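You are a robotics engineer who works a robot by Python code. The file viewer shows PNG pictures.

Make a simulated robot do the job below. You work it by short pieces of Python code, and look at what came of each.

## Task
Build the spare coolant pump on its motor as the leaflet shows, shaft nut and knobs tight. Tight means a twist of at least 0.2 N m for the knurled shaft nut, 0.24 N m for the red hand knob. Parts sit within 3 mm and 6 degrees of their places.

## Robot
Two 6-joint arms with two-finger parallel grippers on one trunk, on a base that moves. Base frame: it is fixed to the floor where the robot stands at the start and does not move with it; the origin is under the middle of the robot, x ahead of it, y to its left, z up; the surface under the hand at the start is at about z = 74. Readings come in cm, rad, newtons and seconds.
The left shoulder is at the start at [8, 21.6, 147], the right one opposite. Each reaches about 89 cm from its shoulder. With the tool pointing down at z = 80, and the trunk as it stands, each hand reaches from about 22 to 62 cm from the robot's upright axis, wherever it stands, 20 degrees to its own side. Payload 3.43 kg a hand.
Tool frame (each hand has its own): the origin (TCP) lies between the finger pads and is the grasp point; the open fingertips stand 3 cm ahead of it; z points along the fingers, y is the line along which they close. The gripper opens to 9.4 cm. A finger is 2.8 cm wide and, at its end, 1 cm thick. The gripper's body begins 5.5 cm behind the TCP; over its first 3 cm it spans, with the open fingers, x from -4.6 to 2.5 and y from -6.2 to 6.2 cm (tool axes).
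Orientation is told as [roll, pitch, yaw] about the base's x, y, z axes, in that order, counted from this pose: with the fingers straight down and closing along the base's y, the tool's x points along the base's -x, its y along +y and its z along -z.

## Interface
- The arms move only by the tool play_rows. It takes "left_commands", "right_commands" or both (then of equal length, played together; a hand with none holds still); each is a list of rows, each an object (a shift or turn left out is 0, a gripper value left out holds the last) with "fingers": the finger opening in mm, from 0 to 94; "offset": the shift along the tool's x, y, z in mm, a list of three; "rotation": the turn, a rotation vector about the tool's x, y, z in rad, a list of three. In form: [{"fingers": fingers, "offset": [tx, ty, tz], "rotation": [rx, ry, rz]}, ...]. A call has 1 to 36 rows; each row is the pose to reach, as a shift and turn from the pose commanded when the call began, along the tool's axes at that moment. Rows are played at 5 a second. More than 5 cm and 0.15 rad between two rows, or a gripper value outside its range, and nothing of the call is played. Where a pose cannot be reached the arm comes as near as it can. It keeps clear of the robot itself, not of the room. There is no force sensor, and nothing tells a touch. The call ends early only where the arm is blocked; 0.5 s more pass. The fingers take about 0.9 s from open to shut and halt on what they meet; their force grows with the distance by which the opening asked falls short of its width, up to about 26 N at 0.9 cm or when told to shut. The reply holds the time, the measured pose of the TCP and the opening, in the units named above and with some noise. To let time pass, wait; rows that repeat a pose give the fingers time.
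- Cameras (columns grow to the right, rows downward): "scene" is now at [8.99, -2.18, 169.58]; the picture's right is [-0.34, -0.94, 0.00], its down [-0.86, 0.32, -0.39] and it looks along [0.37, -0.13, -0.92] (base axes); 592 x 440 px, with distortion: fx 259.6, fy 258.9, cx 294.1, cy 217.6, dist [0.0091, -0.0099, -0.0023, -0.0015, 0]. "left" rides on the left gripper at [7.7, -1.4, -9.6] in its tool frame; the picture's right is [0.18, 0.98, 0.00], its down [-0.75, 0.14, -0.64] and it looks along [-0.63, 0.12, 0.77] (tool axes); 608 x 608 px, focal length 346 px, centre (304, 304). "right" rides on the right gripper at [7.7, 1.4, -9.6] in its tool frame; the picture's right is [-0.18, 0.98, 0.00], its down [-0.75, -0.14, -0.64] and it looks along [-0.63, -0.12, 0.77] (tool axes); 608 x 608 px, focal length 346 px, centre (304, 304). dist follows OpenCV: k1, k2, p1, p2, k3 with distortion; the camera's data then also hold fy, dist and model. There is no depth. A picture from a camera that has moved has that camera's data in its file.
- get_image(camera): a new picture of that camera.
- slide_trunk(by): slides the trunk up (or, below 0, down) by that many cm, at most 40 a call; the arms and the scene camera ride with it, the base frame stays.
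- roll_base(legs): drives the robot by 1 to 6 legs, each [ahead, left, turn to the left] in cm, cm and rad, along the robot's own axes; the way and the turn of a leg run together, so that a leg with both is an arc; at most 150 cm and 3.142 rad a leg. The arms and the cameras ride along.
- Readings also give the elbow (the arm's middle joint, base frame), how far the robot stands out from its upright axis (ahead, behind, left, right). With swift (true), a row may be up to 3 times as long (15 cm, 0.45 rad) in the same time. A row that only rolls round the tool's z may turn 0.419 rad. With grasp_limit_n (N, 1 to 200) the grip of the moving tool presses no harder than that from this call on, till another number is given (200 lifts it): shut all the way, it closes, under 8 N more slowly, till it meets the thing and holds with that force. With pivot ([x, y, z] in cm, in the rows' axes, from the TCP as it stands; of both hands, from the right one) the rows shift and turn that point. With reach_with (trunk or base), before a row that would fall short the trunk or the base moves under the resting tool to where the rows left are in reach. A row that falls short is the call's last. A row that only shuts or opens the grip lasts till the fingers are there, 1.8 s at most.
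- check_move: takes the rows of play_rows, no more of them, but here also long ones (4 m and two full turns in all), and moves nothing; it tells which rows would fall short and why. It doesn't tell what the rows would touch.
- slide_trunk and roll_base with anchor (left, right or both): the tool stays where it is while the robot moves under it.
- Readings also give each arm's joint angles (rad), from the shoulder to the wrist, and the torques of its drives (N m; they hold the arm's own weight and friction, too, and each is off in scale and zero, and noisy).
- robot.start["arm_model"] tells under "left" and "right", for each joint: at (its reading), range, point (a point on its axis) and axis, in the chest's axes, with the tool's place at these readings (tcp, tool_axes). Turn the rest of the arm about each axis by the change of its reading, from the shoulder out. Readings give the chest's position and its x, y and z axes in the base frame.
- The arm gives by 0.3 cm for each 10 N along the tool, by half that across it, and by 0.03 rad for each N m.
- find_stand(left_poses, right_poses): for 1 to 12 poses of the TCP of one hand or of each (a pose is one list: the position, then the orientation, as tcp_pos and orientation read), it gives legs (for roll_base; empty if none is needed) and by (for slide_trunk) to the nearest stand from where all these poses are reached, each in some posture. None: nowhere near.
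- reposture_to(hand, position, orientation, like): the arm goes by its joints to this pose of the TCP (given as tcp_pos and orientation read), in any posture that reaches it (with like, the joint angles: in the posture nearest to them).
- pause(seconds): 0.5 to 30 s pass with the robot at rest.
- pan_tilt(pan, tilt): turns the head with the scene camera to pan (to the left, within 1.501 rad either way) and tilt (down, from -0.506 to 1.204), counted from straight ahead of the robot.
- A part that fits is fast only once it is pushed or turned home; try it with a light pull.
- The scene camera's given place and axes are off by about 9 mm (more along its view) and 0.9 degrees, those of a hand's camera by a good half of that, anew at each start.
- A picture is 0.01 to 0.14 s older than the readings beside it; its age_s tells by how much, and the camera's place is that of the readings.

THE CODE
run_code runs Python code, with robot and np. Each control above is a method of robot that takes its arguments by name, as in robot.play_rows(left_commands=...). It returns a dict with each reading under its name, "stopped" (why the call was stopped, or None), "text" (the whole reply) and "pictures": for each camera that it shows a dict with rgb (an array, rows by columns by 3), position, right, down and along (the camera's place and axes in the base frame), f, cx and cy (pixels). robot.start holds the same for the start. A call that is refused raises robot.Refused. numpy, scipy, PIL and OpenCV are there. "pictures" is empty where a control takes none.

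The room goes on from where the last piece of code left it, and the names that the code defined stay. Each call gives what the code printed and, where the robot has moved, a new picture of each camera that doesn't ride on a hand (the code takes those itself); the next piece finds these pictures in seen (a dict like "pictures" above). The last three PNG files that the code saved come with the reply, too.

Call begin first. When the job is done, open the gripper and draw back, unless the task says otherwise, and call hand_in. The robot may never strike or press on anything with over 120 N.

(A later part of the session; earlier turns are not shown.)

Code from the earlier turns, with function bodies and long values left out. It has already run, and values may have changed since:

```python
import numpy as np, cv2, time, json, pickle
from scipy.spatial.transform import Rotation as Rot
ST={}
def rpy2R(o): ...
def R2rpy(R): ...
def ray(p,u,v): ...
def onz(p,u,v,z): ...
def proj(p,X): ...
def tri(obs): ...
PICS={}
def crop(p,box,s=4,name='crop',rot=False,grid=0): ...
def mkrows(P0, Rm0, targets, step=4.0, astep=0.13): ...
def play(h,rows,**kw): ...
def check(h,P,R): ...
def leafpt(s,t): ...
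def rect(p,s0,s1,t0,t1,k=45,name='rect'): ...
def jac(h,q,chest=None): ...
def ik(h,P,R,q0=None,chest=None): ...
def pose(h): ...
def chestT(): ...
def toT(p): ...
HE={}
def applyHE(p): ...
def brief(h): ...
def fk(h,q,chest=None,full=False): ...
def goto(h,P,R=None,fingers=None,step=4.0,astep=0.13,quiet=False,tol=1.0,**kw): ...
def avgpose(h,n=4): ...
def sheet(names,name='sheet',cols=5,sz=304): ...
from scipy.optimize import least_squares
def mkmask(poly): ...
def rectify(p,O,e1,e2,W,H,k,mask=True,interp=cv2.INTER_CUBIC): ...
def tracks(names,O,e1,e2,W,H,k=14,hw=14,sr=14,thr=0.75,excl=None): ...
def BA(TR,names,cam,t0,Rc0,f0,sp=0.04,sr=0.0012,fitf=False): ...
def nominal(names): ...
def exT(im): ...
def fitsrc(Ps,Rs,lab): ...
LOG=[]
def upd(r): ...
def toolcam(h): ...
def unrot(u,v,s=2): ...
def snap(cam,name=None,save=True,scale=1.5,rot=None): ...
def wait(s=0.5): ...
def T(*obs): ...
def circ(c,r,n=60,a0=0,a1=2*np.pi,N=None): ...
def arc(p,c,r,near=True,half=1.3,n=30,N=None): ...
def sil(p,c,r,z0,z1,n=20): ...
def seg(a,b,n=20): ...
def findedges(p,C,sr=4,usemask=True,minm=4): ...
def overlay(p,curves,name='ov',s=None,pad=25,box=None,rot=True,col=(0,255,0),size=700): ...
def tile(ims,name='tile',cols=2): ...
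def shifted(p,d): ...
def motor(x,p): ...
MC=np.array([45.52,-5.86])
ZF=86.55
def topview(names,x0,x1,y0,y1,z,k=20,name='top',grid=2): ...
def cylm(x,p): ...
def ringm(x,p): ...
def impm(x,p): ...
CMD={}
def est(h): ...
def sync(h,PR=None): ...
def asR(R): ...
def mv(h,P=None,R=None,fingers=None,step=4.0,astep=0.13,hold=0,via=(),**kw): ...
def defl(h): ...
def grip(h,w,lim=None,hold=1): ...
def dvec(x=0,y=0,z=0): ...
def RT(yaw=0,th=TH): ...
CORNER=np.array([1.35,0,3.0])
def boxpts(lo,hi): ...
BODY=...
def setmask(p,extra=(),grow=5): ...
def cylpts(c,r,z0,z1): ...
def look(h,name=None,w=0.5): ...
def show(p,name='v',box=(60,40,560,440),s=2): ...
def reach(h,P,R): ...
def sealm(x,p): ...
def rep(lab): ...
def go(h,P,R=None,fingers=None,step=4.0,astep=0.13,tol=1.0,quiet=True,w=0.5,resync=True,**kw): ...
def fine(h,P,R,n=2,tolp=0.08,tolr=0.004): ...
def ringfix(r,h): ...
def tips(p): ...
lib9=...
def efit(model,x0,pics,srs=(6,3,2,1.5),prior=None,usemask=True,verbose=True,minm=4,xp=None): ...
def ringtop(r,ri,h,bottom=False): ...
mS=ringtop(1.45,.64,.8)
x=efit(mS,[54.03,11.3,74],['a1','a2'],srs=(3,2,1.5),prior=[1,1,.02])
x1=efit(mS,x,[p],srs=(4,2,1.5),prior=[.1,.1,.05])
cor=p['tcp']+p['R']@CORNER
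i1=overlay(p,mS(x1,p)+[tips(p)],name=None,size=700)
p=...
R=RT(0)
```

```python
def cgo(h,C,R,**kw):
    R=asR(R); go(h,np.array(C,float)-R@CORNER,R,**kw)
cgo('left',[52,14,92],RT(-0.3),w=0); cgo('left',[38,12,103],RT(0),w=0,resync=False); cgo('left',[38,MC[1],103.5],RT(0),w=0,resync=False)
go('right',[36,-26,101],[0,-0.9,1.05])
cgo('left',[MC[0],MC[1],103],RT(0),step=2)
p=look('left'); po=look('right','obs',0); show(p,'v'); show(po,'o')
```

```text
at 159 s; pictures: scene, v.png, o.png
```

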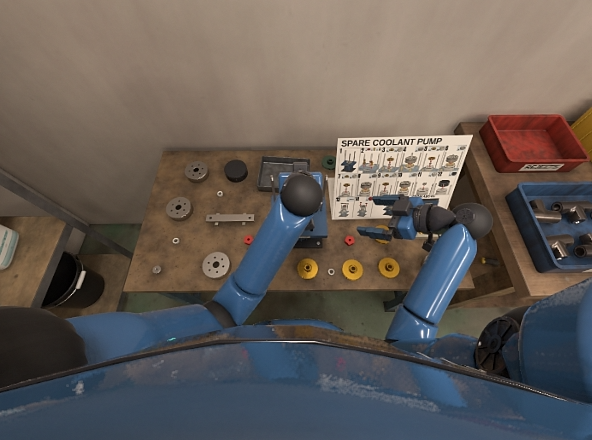

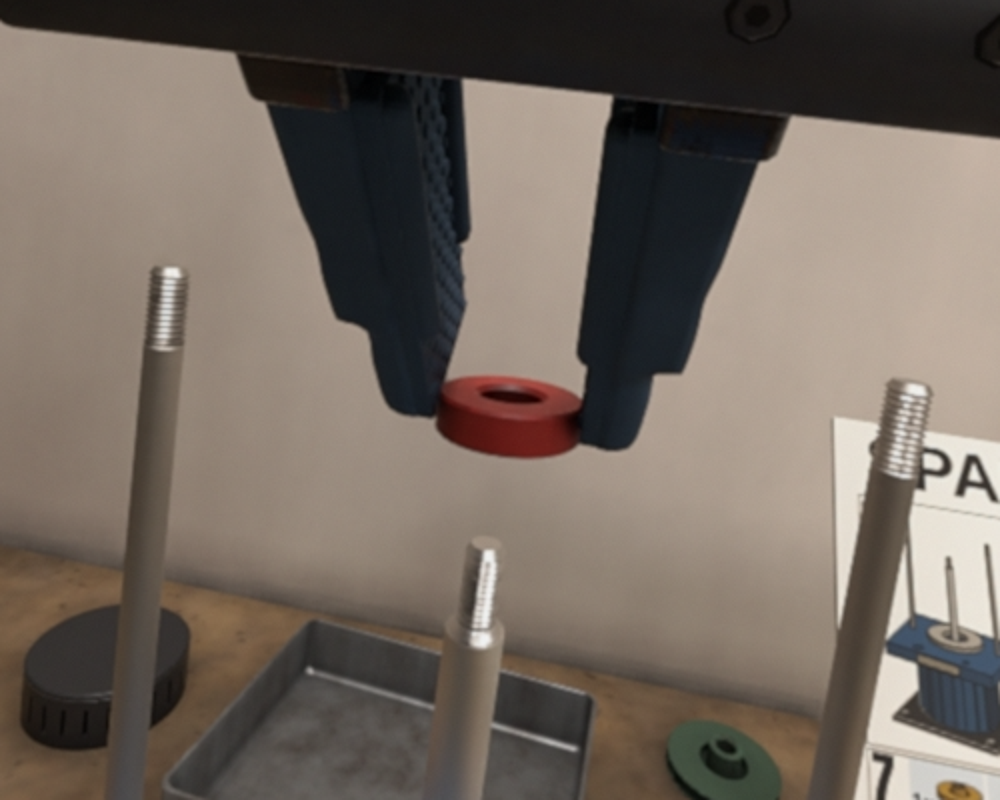

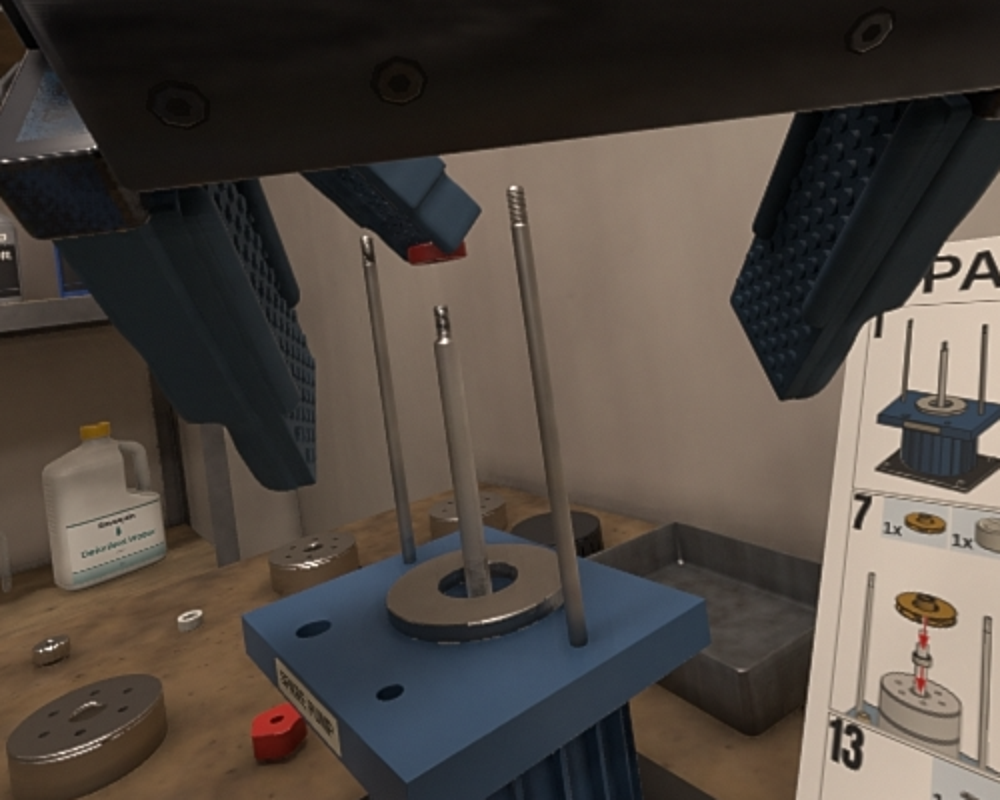

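```python
lib10=r'''
MYAW=0.002
def mpt(a,b,z): return np.array([MC[0]+a*np.cos(MYAW)-b*np.sin(MYAW),MC[1]+a*np.sin(MYAW)+b*np.cos(MYAW),z])
STK={'top':87.4,'r':0}
def medges(q,flange=True):
    Cs=sil(q,mpt(0,7.195,0),.385,87,103.4,40)+sil(q,mpt(0,-7.195,0),.385,87,103.4,40)
    if STK['top']<97.5: Cs+=sil(q,MC,.598,STK['top']+.5,98.6,30)
    if flange:
        c=[mpt(-9.0,8.965,ZF),mpt(-9.0,-8.965,ZF),mpt(5.966,-8.965,ZF),mpt(5.966,8.965,ZF)]
        Cs+=[seg(c[i],c[(i+1)%4],22)[1:-1] for i in range(4)]+[arc(q,mpt(0,0,ZF),4.456,True,1.2)]
    return Cs
def loc(p,verbose=False,srs=(5,2.5,1.5),flange=True):
    findedges(p,seg(mpt(0,0,90),mpt(0,0,91)))
    def m(x,p): q=shifted(p,x); return q,medges(q,flange)
    x=efit(m,np.zeros(6),[p],srs=srs,prior=[.2]*3+[.004]*3,verbose=verbose,minm=2.5)
    q=shifted(p,x); G=Rot.from_rotvec(x[3:]).as_matrix(); q['R']=G@p['R']; q['tcp']=q['position']-q['R']@HE[p['cam']][0]; q['dx']=x; q['inl']=efit.inl
    return q
def silN(p,c,N,r,t0,t1,n=8):
    d=p['position']-c; d=d-N*(d@N); D=np.linalg.norm(d); d/=D; e=np.cross(N,d); b=np.arccos(min(1,r/D))
    return [c+r*(np.cos(b)*d+s*np.sin(b)*e)+np.linspace(t0,t1,n)[:,None]*N for s in(1,-1)]
def Nof(x): N=np.array([x[3],x[4],1.]); return N/np.linalg.norm(N)
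def held(r,h,ri=None,ch=0.05):
    def m(x,p):
        c=np.array(x[:3]); N=Nof(x); t=c+N*h; up=(p['position']-t)@N>0; dn=(p['position']-c)@N>0
        o=[arc(p,t-N*ch*.5,r-ch*.3,not up,1.35,N=N),arc(p,c+N*ch*.5,r-ch*.3,dn,1.35,N=N)]+silN(p,c,N,r,.12,h-.12)
        if ri and (p['position']-t)@N>2: o.append(arc(p,t-N*.04,ri,True,1.2,14,N=N))
        return o
    return m
def nofing(p):
    q=dict(p); q['mask']=BODY[p['cam']]; return q
'''
exec(lib10); open('lib10.py','w').write(lib10)
brief('left')
q=loc(p,True); qo=loc(po,True); mH=held(1.42,.8,.64)
cor=q['tcp']+q['R']@CORNER; print('corner',cor)
x0=np.r_[cor+[0,0,-.15],0,0]
xa=efit(mH,x0,[nofing(q)],srs=(5,3,2,1.5),prior=[1,1,1,.3,.1])
xb=efit(mH,xa,[nofing(q),qo],srs=(3,2,1.5),prior=[1,1,1,.3,.1])
tile([overlay(a,mH(xb,a),name=None,size=700) for a in(q,qo)]+[overlay(a,medges(a),name=None,size=700) for a in(q,qo)])
```

```text
left t 158.9 P [ 44.15  -6.04 106.34] rpy [-0.001 -0.784  0.002] w 2.68 q [-0.72  0.18  0.    2.11 -0.48 -1.63  0.52] 
fit [-0.054  0.09   0.028  0.    -0.    -0.001] n 126 inl 118 med 0.24
fit [-0.017  0.072  0.122 -0.001 -0.001 -0.001] n 319 inl 274 med 0.14
corner [ 45.29   -5.939 103.296]
fit [ 45.774  -5.958 103.144  -0.005   0.029] n 87 inl 73 med 0.13
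fit [ 45.718  -5.964 103.161   0.      0.033] n 153 inl 134 med 0.21
at 159 s; pictures: tile.png
```

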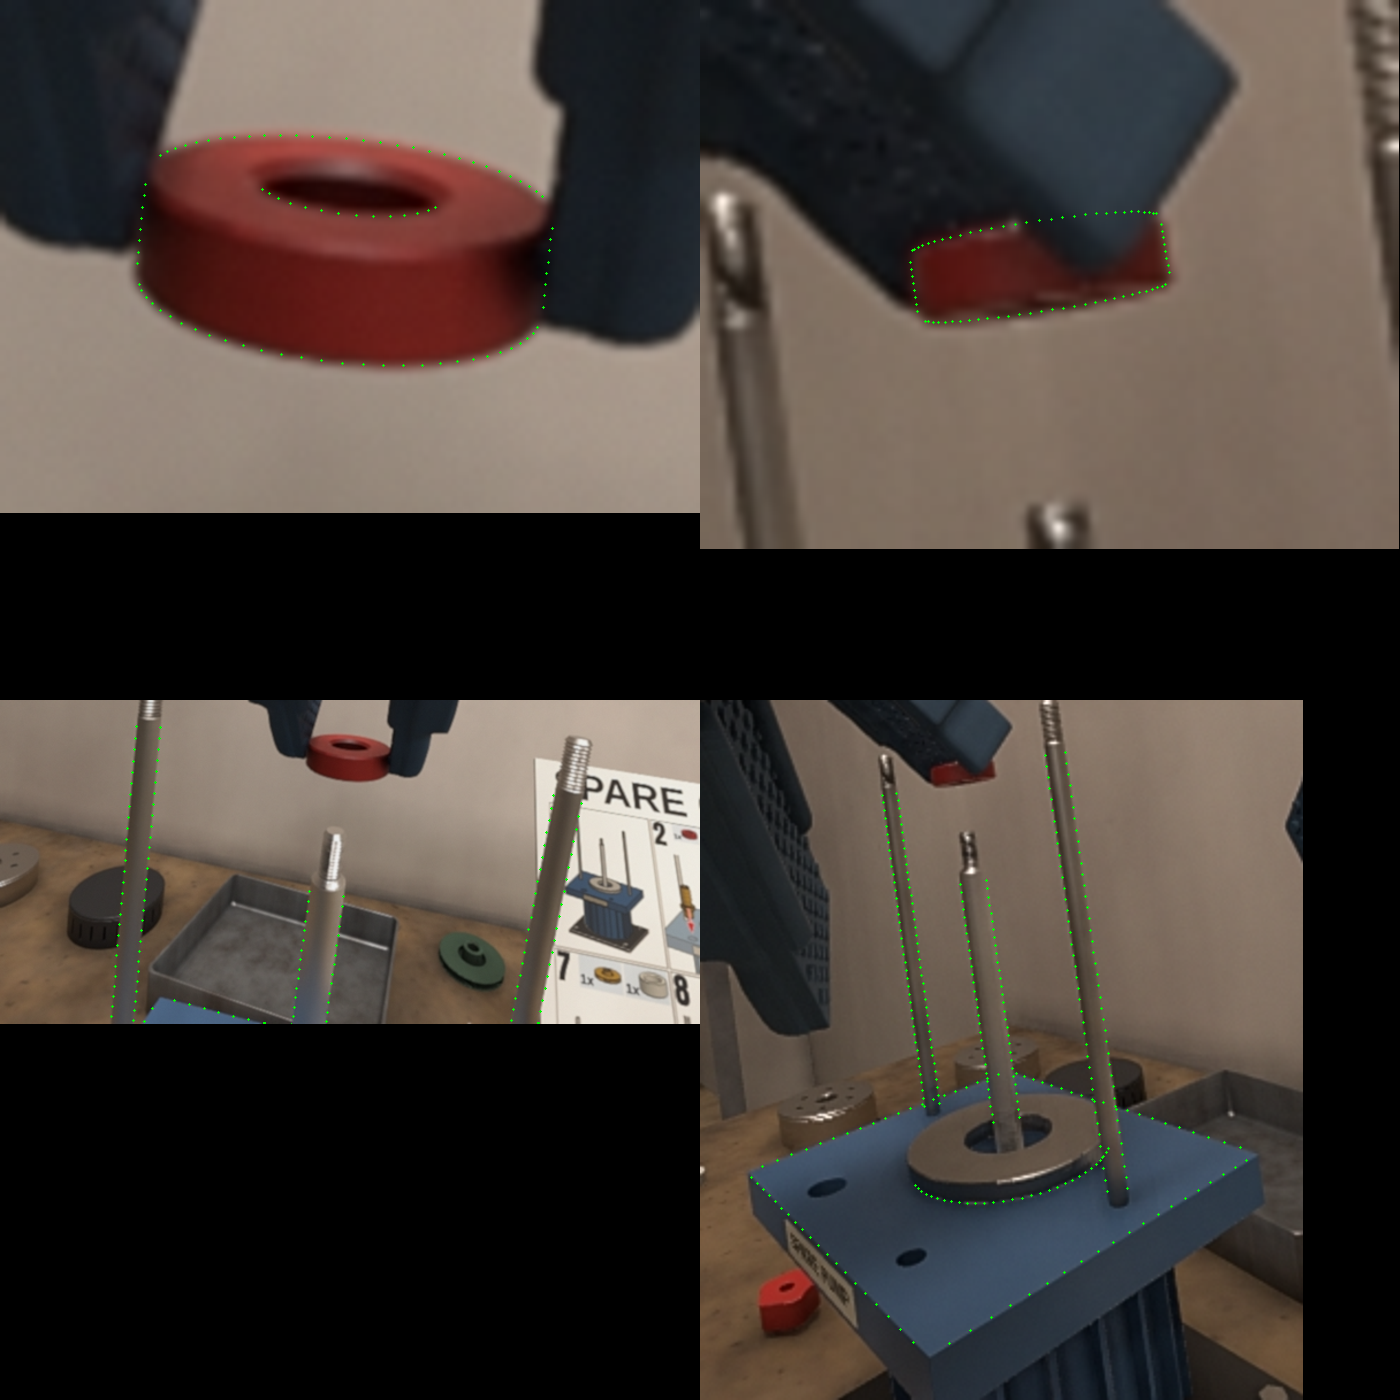

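```python
last=None
for L in LOG[-40:]:
    if L['time']!=last: print(L['time'],L['left_gripper_width'],end=' | ')
    last=L['time']
mv('left',CMD['left'][0]+[MC[0]-xb[0],MC[1]-xb[1],-1.8],step=1)
def meas(h,m,x0t,obs=True,name='tile',w=0.0,srs=(5,3,2,1.5),tp=(.15,.05),view=True,pr=(.5,.3,.3)):
    # x0t: part base centre and axis in the tool frame
    p=look(h,w=w); q=loc(p); c=q['tcp']+q['R']@x0t[0]; N=q['R']@x0t[1]; x0=np.r_[c,N[:2]/N[2]]; pics=[nofing(q)]
    x=efit(m,x0,pics,srs=srs,prior=list(pr)+list(tp),verbose=False)
    if obs:
        qo=loc(look('right' if h=='left' else 'left','obs',0)); pics.append(qo); x=efit(m,x,pics,srs=(3,2,1.5),prior=list(pr)+list(tp),xp=x0,verbose=False)
    xt=(q['R'].T@(x[:3]-q['tcp']),q['R'].T@Nof(x))
    print('part off',(x[:2]-MC).round(2),'z %.2f'%x[2],'tilt',x[3:5].round(3),'inl',efit.inl,'/',efit.n,'| in tool',xt[0].round(2),'w',ST[h+'_gripper_width'],'| defl',(q['tcp']-CMD[h][0]).round(2),'loc',q['inl'],q['dx'][:3].round(2))
    if view: tile([overlay(a,m(x,a),name=None,size=600,pad=45) for a in pics],name)
    meas.q=q; return x,xt
xt=(q['R'].T@(xb[:3]-q['tcp']),q['R'].T@Nof(xb)); print(xt)
x,xt=meas('left',mH,xt)
```

```text
136.8 5.52 | 137.3 5.52 | 137.8 5.52 | 138.3 5.52 | 139.3 5.52 | 139.8 5.52 | 140.7 5.52 | 141.2 5.52 | 142.0 5.52 | 142.5 5.52 | 143.0 5.52 | 143.5 5.52 | 144.2 5.52 | 144.7 5.52 | 146.7 2.77 | 147.2 2.77 | 148.4 2.77 | 148.9 2.77 | 150.2 2.77 | 151.9 2.68 | 153.5 2.68 | 156.1 2.68 | 156.6 2.68 | 157.9 2.68 | 158.4 2.68 | 158.9 2.68 | (array([ 1.142, -0.025,  3.398]), array([-0.706,  0.032, -0.708]))
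part off [0.   0.05] z 101.34 tilt [-0.001  0.033] inl 131 / 152 | in tool [ 1.14 -0.02  3.41] w 2.68 | defl [-0.23 -0.03  0.28] loc 150 [-0.12  0.06  0.03]
at 160 s; pictures: scene, tile.png
```

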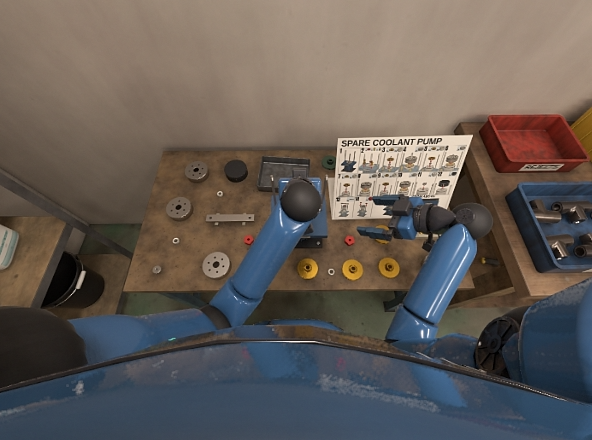

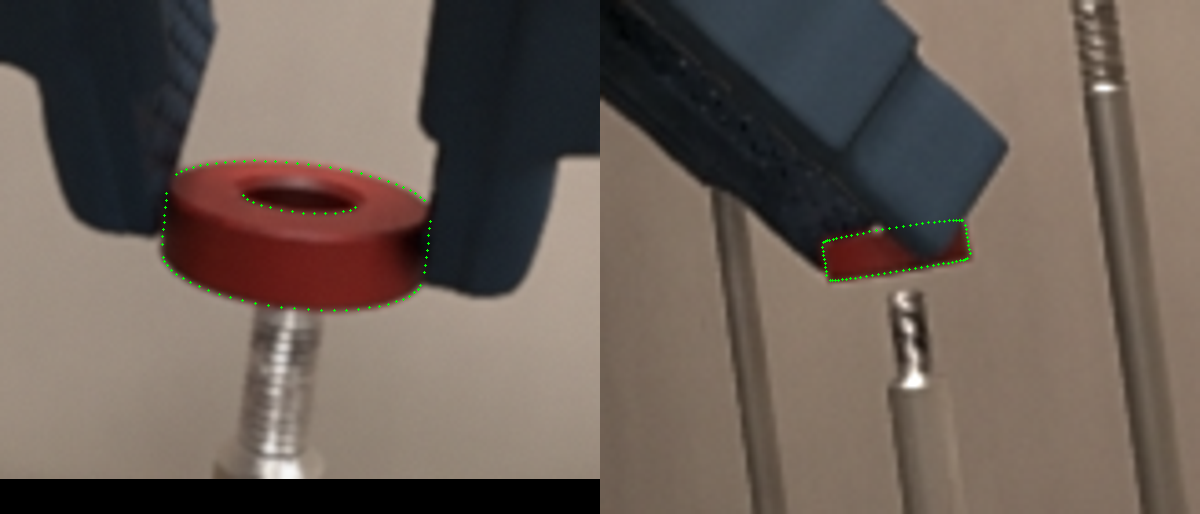

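```python
lib11=r'''
def servo(h,x,z,xy=None,gain=1.0,tg=1.0,step=0.6,**kw):
    xy=MC if xy is None else xy
    P,R=CMD[h]; N=Nof(x); G=Rot.from_rotvec(np.cross(N,[0,0,1.])*tg).as_matrix()
    arm=x[:3]-meas.q['tcp']
    d=np.r_[(np.array(xy)-x[:2])*gain,z-x[2]]
    mv(h,P+d+arm-G@arm,G@R,step=step,**kw)
'''
exec(lib11); open('lib11.py','w').write(lib11)
servo('left',x,99.9); x,xt=meas('left',mH,xt,w=.5,name='t1')
servo('left',x,99.35,tg=.5); x,xt=meas('left',mH,xt,w=.5,name='t2')
servo('left',x,98.2,tg=0,step=.3); x,xt=meas('left',mH,xt,w=.5,name='t3'); print(ST['left_joint torques'])
```

```text
part off [-0.01 -0.06] z 99.93 tilt [-0.007 -0.006] inl 126 / 149 | in tool [ 1.13 -0.01  3.43] w 2.68 | defl [-0.27 -0.1   0.32] loc 179 [-0.09  0.03  0.01]
part off [0.04 0.09] z 99.27 tilt [ 0.003 -0.006] inl 127 / 148 | in tool [ 1.13 -0.01  3.43] w 2.68 | defl [-0.21 -0.02  0.25] loc 189 [-0.12  0.   -0.02]
part off [ 0.04 -0.04] z 98.28 tilt [ 0.    -0.004] inl 121 / 149 | in tool [ 1.13 -0.02  3.43] w 2.68 | defl [-0.17 -0.05  0.33] loc 202 [-0.05 -0.02  0.06]
[-0.1, 10.39, -0.15, 7.14, -0.44, 0.5, -0.09]
at 164 s; pictures: scene, t1.png, t2.png, t3.png
```

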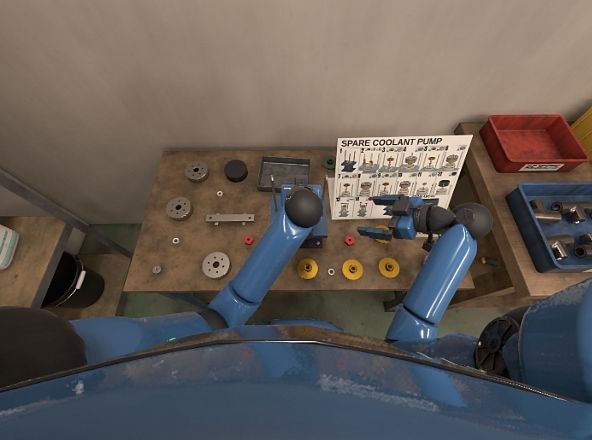

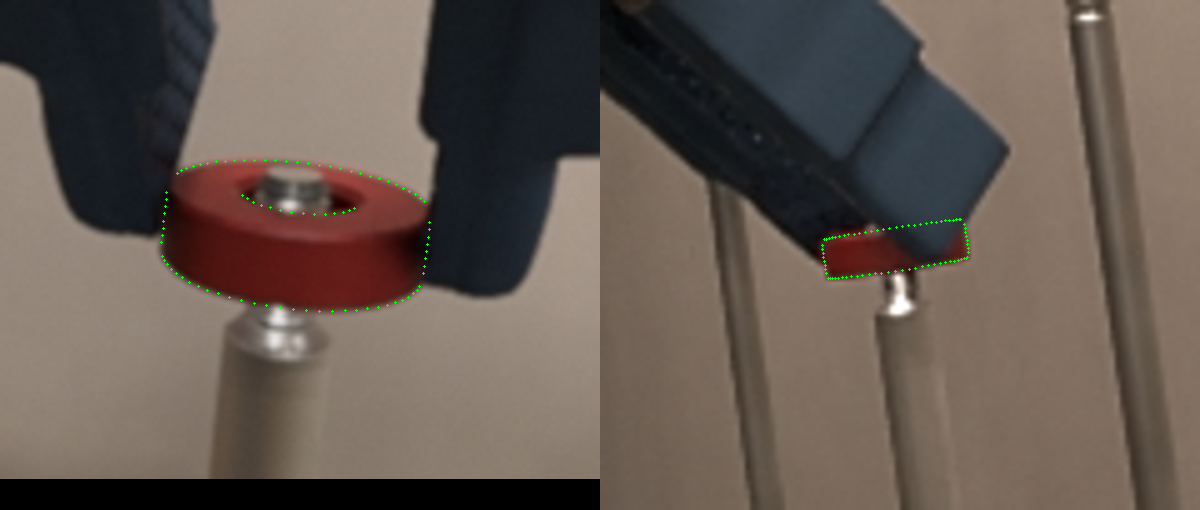

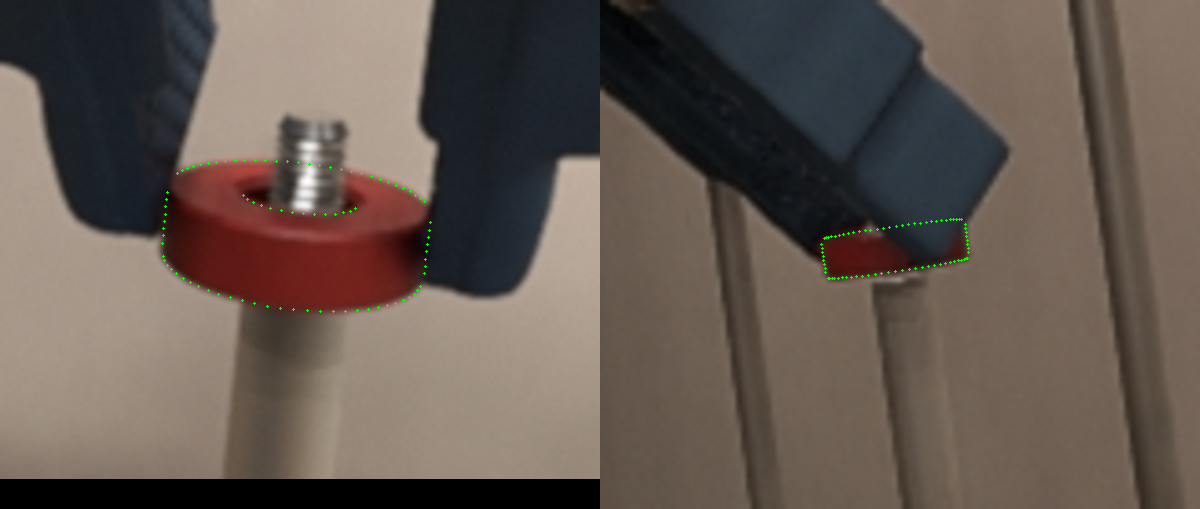

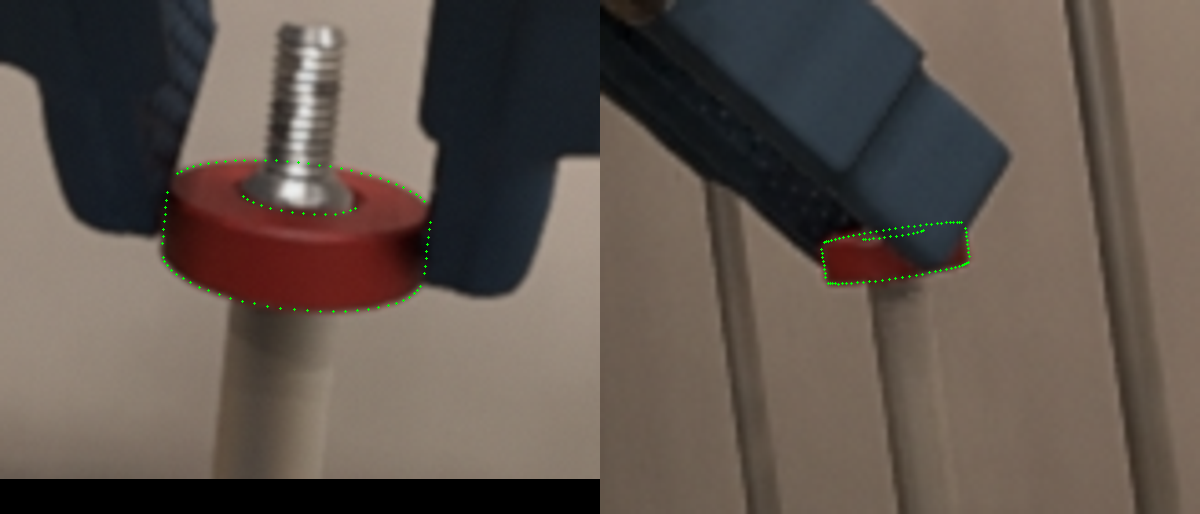

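```python
for z in (96.5,94.5,92.5,90.5,88.8,87.6):
    servo('left',x,z,gain=.5,tg=0,step=.5); x,xt=meas('left',mH,xt,w=.5,name='t1'); print('   ',ST['left_joint torques'])
    if abs(x[2]-z)>.35: break
show(PICS['obs'],'o'); show(PICS['left'],'v')
```

```text
part off [-0.02 -0.03] z 96.42 tilt [-0.002 -0.004] inl 126 / 144 | in tool [ 1.12 -0.02  3.43] w 2.68 | defl [-0.22 -0.07  0.26] loc 213 [-0.13  0.03  0.14]
    [-0.18, 8.93, -0.21, 7.38, -0.26, 0.21, -0.03]
part off [-0.02  0.02] z 94.58 tilt [-0.006 -0.004] inl 124 / 139 | in tool [ 1.12 -0.01  3.44] w 2.68 | defl [-0.24 -0.04  0.33] loc 210 [-0.15  0.02  0.04]
    [-0.73, 7.62, -0.35, 6.36, 0.01, -0.05, -0.05]
part off [-0.02  0.04] z 92.58 tilt [-0.008 -0.002] inl 113 / 135 | in tool [ 1.12 -0.02  3.44] w 2.68 | defl [-0.25 -0.    0.4 ] loc 187 [-0.04 -0.    0.07]
    [-0.75, 7.04, -0.38, 6.68, 0.08, -0.21, -0.05]
part off [-0.02  0.02] z 90.52 tilt [-0.004 -0.003] inl 108 / 135 | in tool [ 1.12 -0.02  3.42] w 2.68 | defl [-0.23  0.    0.42] loc 165 [-0.06  0.07  0.15]
    [-0.3, 9.08, -0.39, 8.13, -0.48, 0.41, -0.03]
part off [ 0.01 -0.02] z 88.78 tilt [-0.006  0.001] inl 108 / 132 | in tool [ 1.12 -0.02  3.42] w 2.68 | defl [-0.22 -0.03  0.39] loc 153 [-0.11  0.03  0.1 ]
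    [-0.12, 8.69, -0.36, 7.7, -0.44, 0.38, 0.0]
part off [-0.06 -0.06] z 87.52 tilt [-0.001 -0.005] inl 94 / 123 | in tool [ 1.14 -0.03  3.39] w 2.68 | defl [-0.25 -0.07  0.3 ] loc 138 [-0.07  0.09  0.11]
    [-0.22, 8.66, -0.45, 7.74, -0.48, 0.38, -0.05]
at 174 s; pictures: scene, t1.png, o.png, v.png
```

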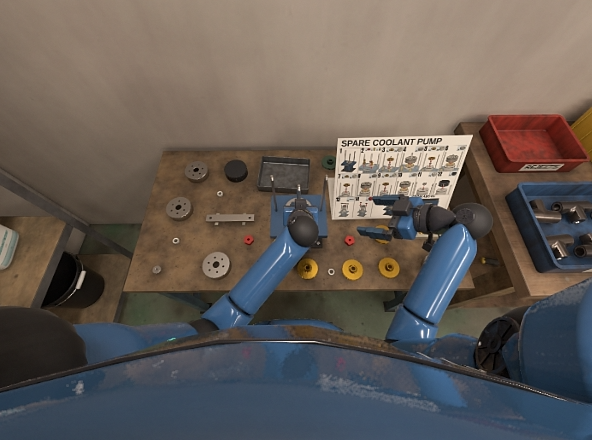

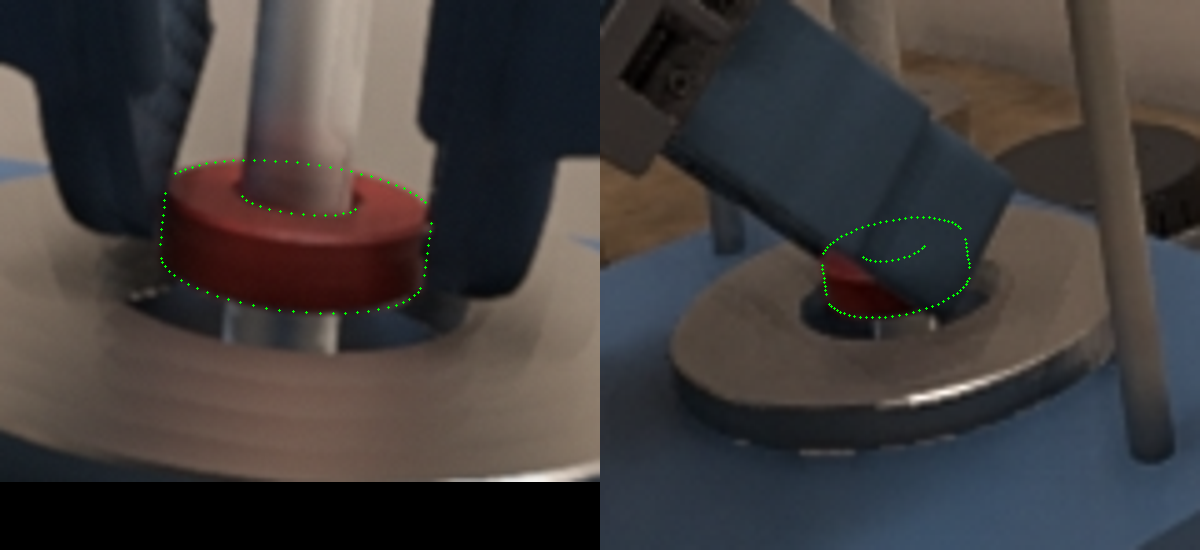

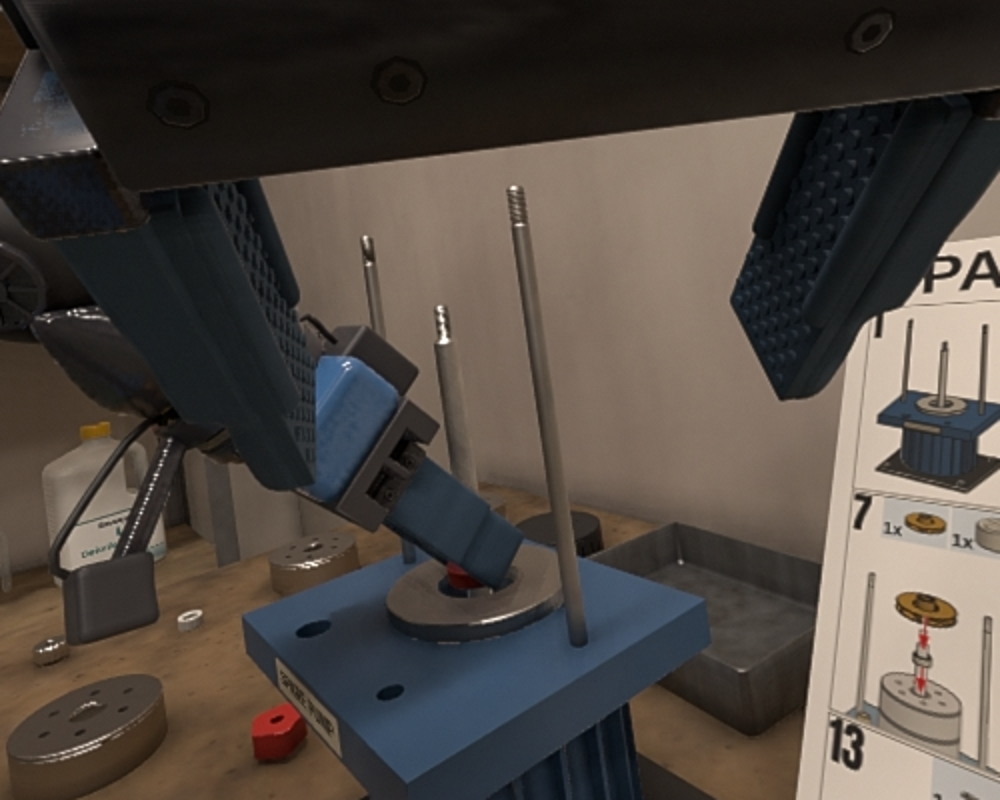

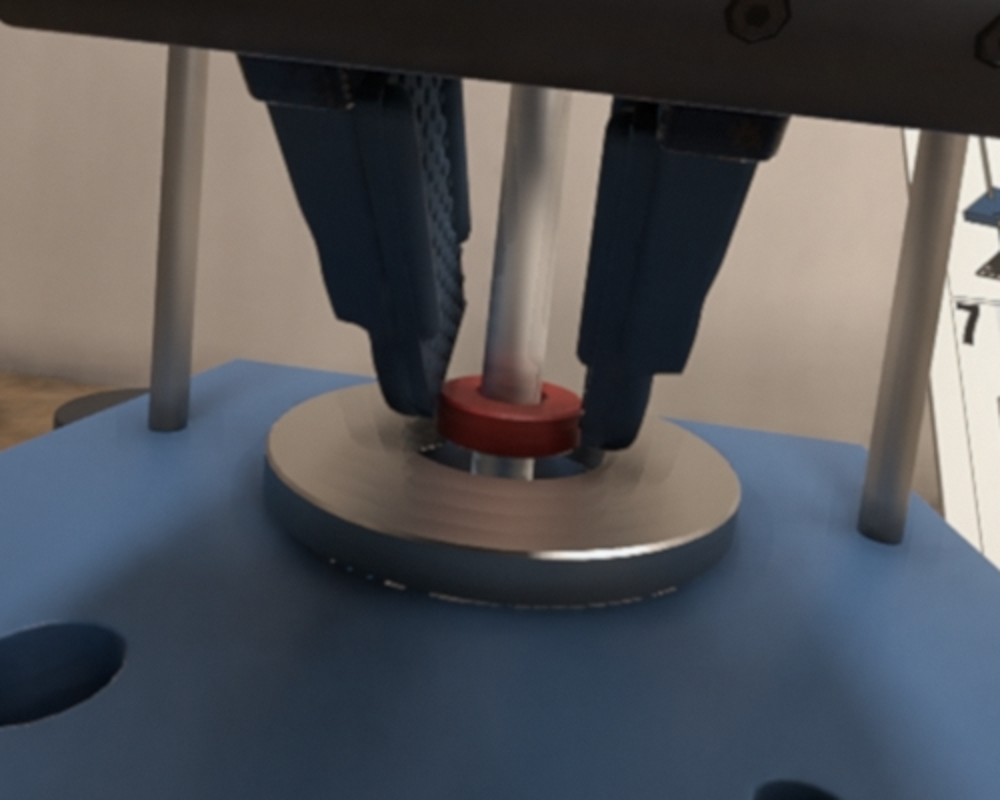

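```python
mv('left',CMD['left'][0]+[0,0,-.15],step=.2); print(grip('left',40))
mv('left',CMD['left'][0]+[-3,0,5],step=1.5); p=look('left'); po=look('right','obs',0); q=loc(p); qo=loc(po)
def topface(r,ri):
    def m(x,p):
        t=np.array(x[:3]); return [arc(p,t-[0,0,.03],r,False,1.5)[np.r_[0:10]],arc(p,t-[0,0,.03],r,False,1.5)[np.r_[20:30]],arc(p,t-[0,0,.03],r,True,1.5)]
    return m
xs=efit(topface(1.4,.64),[*MC,87.35],[q,qo],prior=[.03,.03,.5],srs=(5,3,2))
tile([overlay(a,topface(1.4,.64)(xs,a),name=None,size=700,pad=45) for a in(q,qo)])
```

```text
3.95
fit [45.512 -5.866 87.291] n 99 inl 61 med 0.46
at 177 s; pictures: scene, tile.png
```

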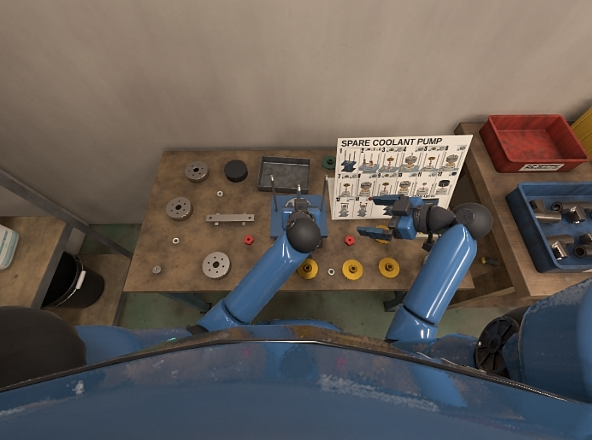

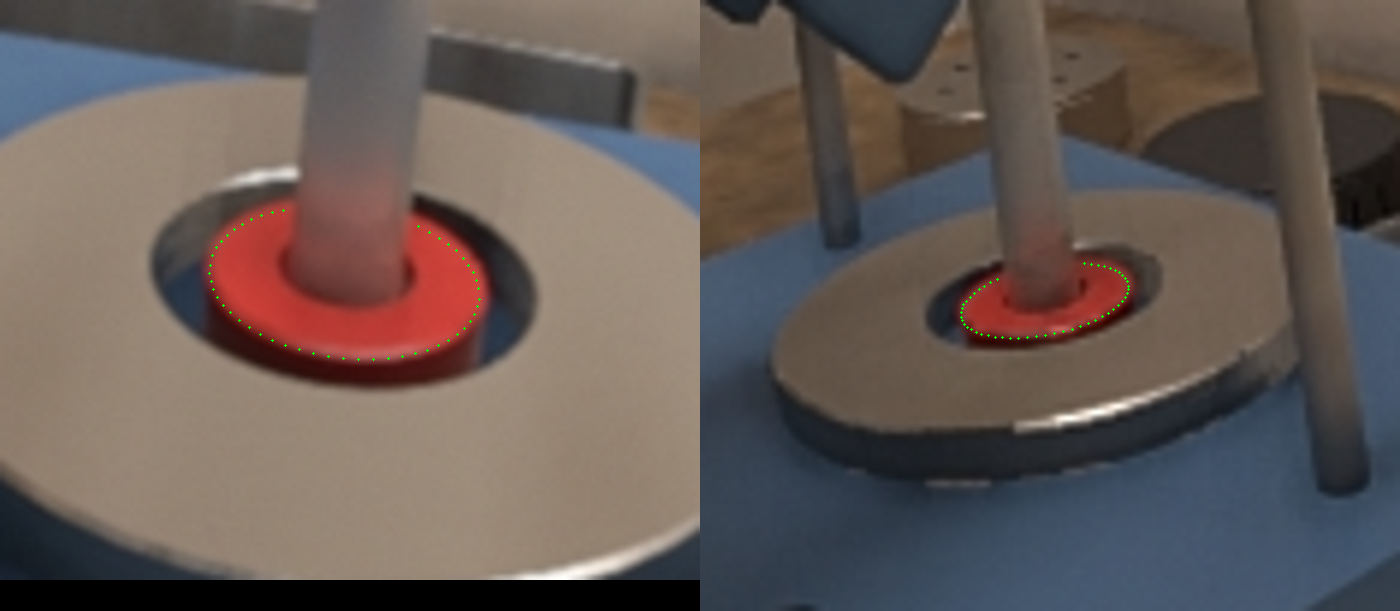

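```python
mv('left',CMD['left'][0]+[-6,0,3]); 
go('left',[34,14,97],[0,-0.75,-1.15])
go('right',[36,-38,95],[0,-0.4,0.3]); 
go('right',[39,-52,87],[0,-0.3,0]); p1=look('right','b1',0)
go('right',[40,-56,86],[0,-0.35,0.6]); p2=look('right','b2',0)
go('right',[42,-52,86],[0,-0.05,-0.1]); p3=look('right','b3',0)
def plugm(x,p):
    c=np.array([x[0],x[1],0]); return [arc(p,c+[0,0,x[3]],x[4],False,1.4,16),arc(p,c+[0,0,x[2]],x[4],True,1.4,16)]+sil(p,c,x[4],x[2]+.2,x[3]-.3,8)
ns=['b1','b2','b3','cR0','cR1','cR5','cR11','cR12','cR13']
xp=efit(plugm,[42.6,-54.2,75.55,77.6,.82],ns,srs=(6,3,2,1.5))
def barbm(x,p):
    c=np.array([x[0],x[1],0]); return [circ(c+[0,0,x[2]],x[3],20),arc(p,c+[0,0,x[2]],x[4],False,1.5,16)]
xb=efit(barbm,[42.6,-49.7,79.7,.55,.82],ns,srs=(8,4,2,1.5))
tile([overlay(n,plugm(xp,PICS[n])+barbm(xb,PICS[n]),name=None,size=600,pad=40) for n in ns[:3]],cols=3)
topview(['b1','b2','b3','cR5'],38,47,-57,-46,76.1,k=60,grid=1)
```

```text
fit [ 42.672 -54.118  75.722  77.564   0.884] n 431 inl 340 med 0.21
fit [ 42.669 -49.709  79.675   0.531   0.545] n 285 inl 228 med 0.28
at 189 s; pictures: scene, tile.png, top.png
```

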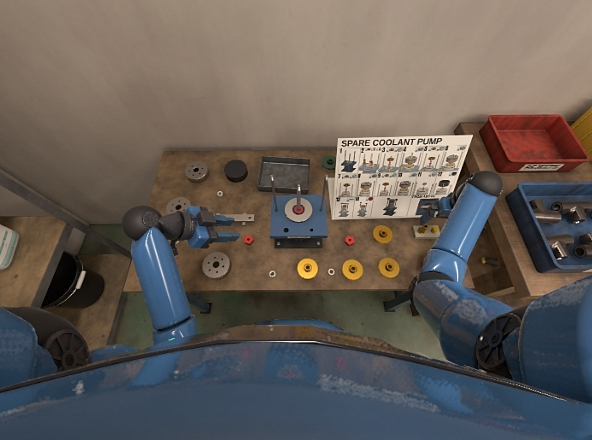

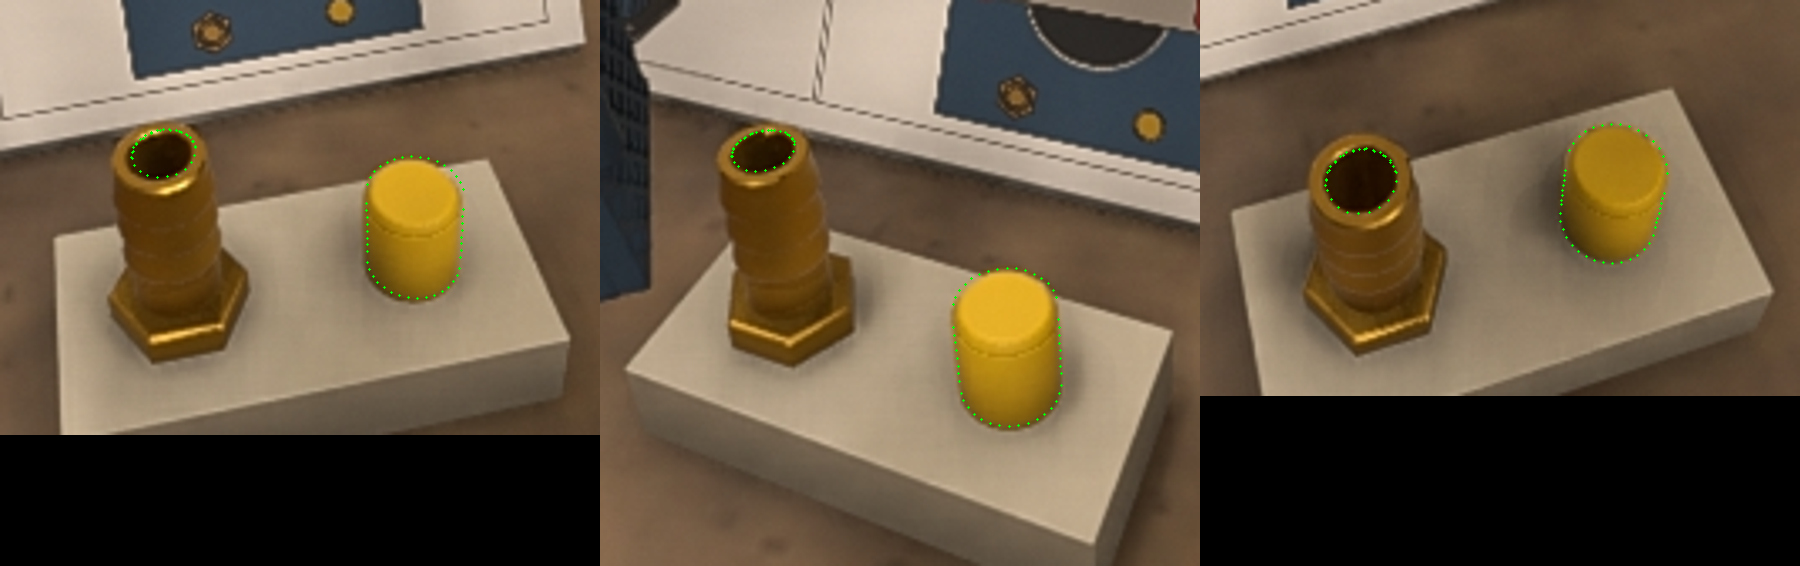

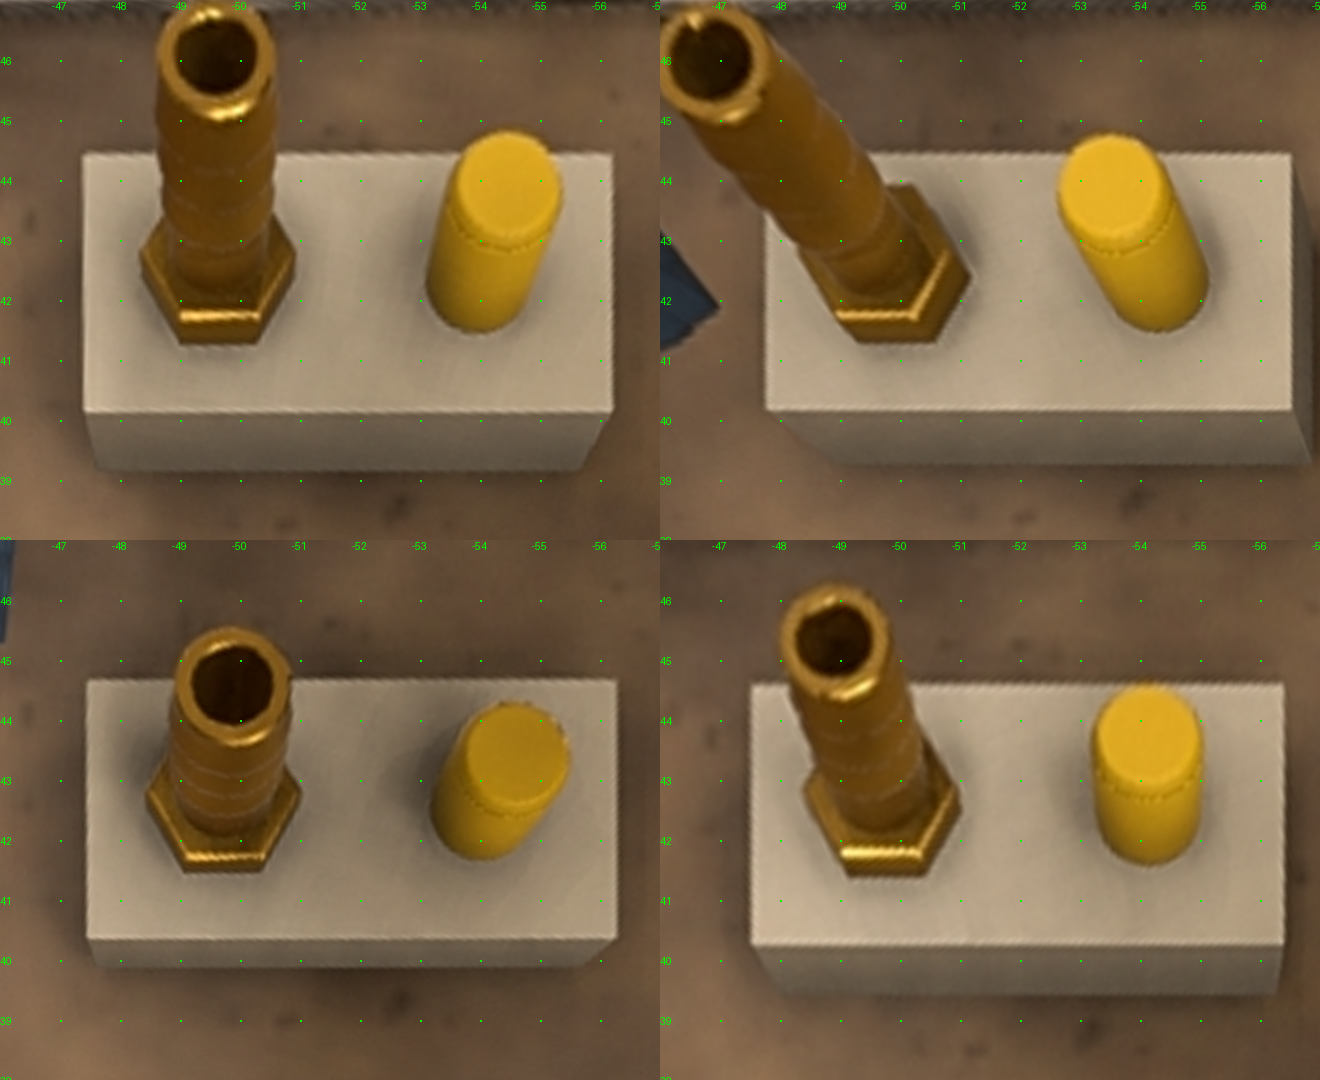

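```python
lib12=r'''
TIP=np.array([0,0,3.0])
def approach(h,m,x,R,gp,zg,fingers,hs=(4,1.5,0),off=(0,0),pr=(.12,.12,.05),name='tile',minin=20,srs=(5,3,2,1.5),first=True):
    # brings the tool point gp to (part centre + off, zg)
    R=asR(R); x=np.array(x,float); ims=[]; off=np.array(off,float)
    if first: go(h,np.r_[x[:2]+off,zg+hs[0]]-R@gp,R,fingers=fingers,step=2.5)
    for i,dz in enumerate(hs):
        if i:
            G=R@p['R'].T; mv(h,CMD[h][0]+(np.r_[x1[:2]+off,zg+dz]-R@gp)-p['tcp'],G@CMD[h][1] if i<=2 else None,step=.8)
        p=look(h,w=.5 if i or not first else 0); x1=efit(m,x,[p],srs=srs,prior=pr,verbose=False); g=p['tcp']+p['R']@gp
        print('dz',dz,'part',x1.round(2),'inl',efit.inl,'/',efit.n,'grip pt - goal',(g-np.r_[x1[:2]+off,zg+dz]).round(2),'rot',(Rot.from_matrix(p['R']@R.T).as_rotvec()*1000).round(0))
        ims.append(overlay(p,m(x1,p)+[tips(p)],name=None,size=500))
        if efit.inl<minin: tile(ims,name,3); raise RuntimeError('poor fit')
    tile(ims,name,3); approach.p=p; return x1
def cylfix(r,h,bottom=True):
    def m(x,p):
        c=np.array(x[:3]); return [arc(p,c+[0,0,h-.03],r,False,1.4,20)]+([arc(p,c+[0,0,.02],r,True,1.4,20)] if bottom else [])+sil(p,c,r,c[2]+.15,c[2]+h-.2,8)
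    return m
'''
exec(lib12); open('lib12.py','w').write(lib12)
mP=cylfix(.88,1.87); RV=rpy2R([0,0,0])
print(reach('right',[42.67,-54.12,79],RV))
x1=approach('right',mP,[42.67,-54.12,75.72],RV,TIP,76.05,30,hs=(5,2.3,0))
```

```text
(array([ 0.62,  0.43,  0.  ,  1.03, -0.  , -1.46, -0.62]), 0.55)
dz 5 part [ 42.68 -54.03  75.73] inl 51 / 56 grip pt - goal [-0.   -0.11  0.1 ] rot [ 3. -2.  2.]
dz 2.3 part [ 42.72 -54.09  75.73] inl 47 / 56 grip pt - goal [-0.07  0.    0.06] rot [ 2. -2.  1.]
dz 0 part [ 42.61 -54.04  75.74] inl 39 / 56 grip pt - goal [-0.06 -0.01 -0.02] rot [-7. -2.  1.]
at 194 s; pictures: scene, tile.png
```

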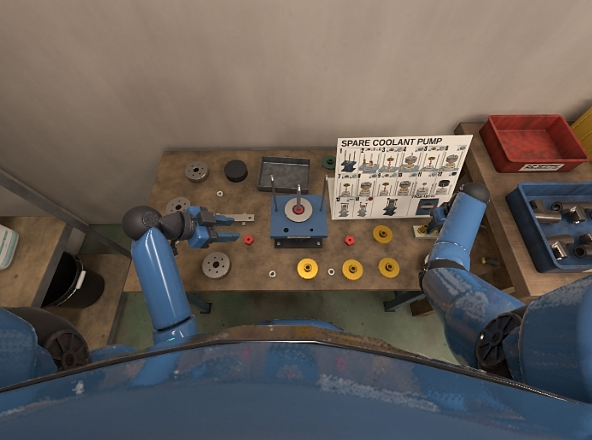

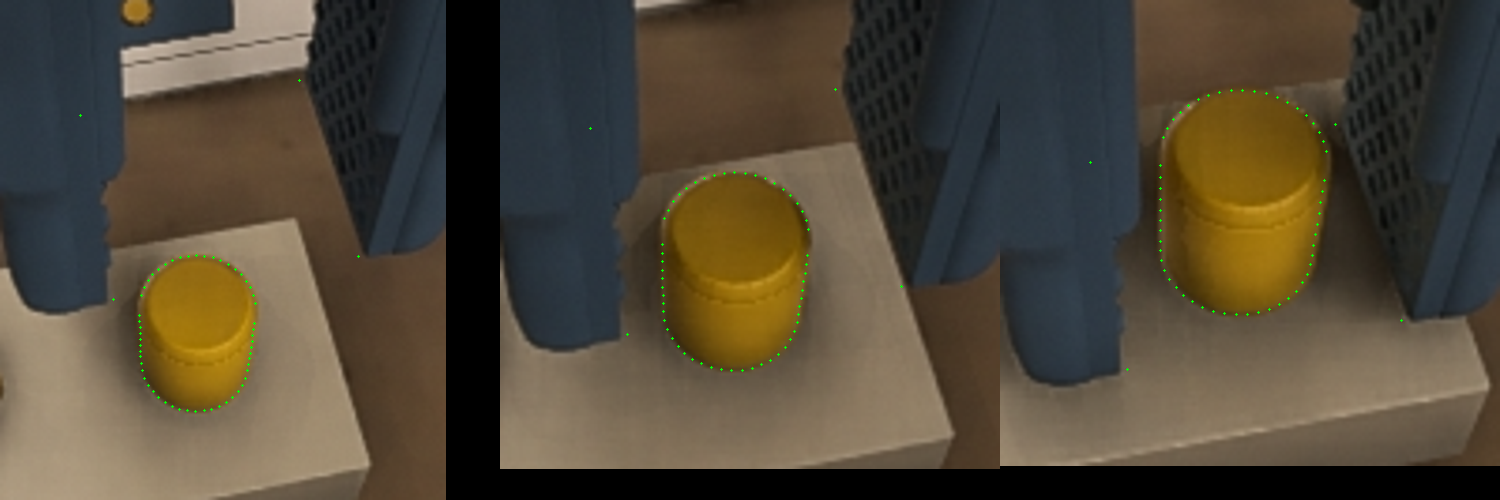

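```python
print(grip('right',0,lim=20)); p=look('right'); i0=crop(p,(200,100,420,320),2.6,None,True); print(ST['right_joint torques'])
mv('right',CMD['right'][0]+[0,0,.8],step=.25); p=look('right'); i1=crop(p,(200,100,420,320),2.6,None,True); print(ST['right_joint torques'],p['tcp']-CMD['right'][0])
mv('right',CMD['right'][0]+[0,0,2.2],step=.5); p=look('right'); i2=crop(p,(200,100,420,320),2.6,None,True); print(ST['right_joint torques'],p['tcp']-CMD['right'][0],ST['right_gripper_width'])
tile([i0,i1,i2],cols=3)
```

```text
1.69
[-0.08, 15.88, 0.0, 6.35, -0.01, 0.02, -0.02]
[-0.15, 16.49, 0.01, 6.55, 0.02, -0.03, -0.01] [-0.002  0.039 -0.013]
[-0.04, 16.49, -0.09, 6.6, -0.05, -0.04, 0.0] [-0.106  0.131  0.044] 1.69
at 199 s; pictures: scene, tile.png
```

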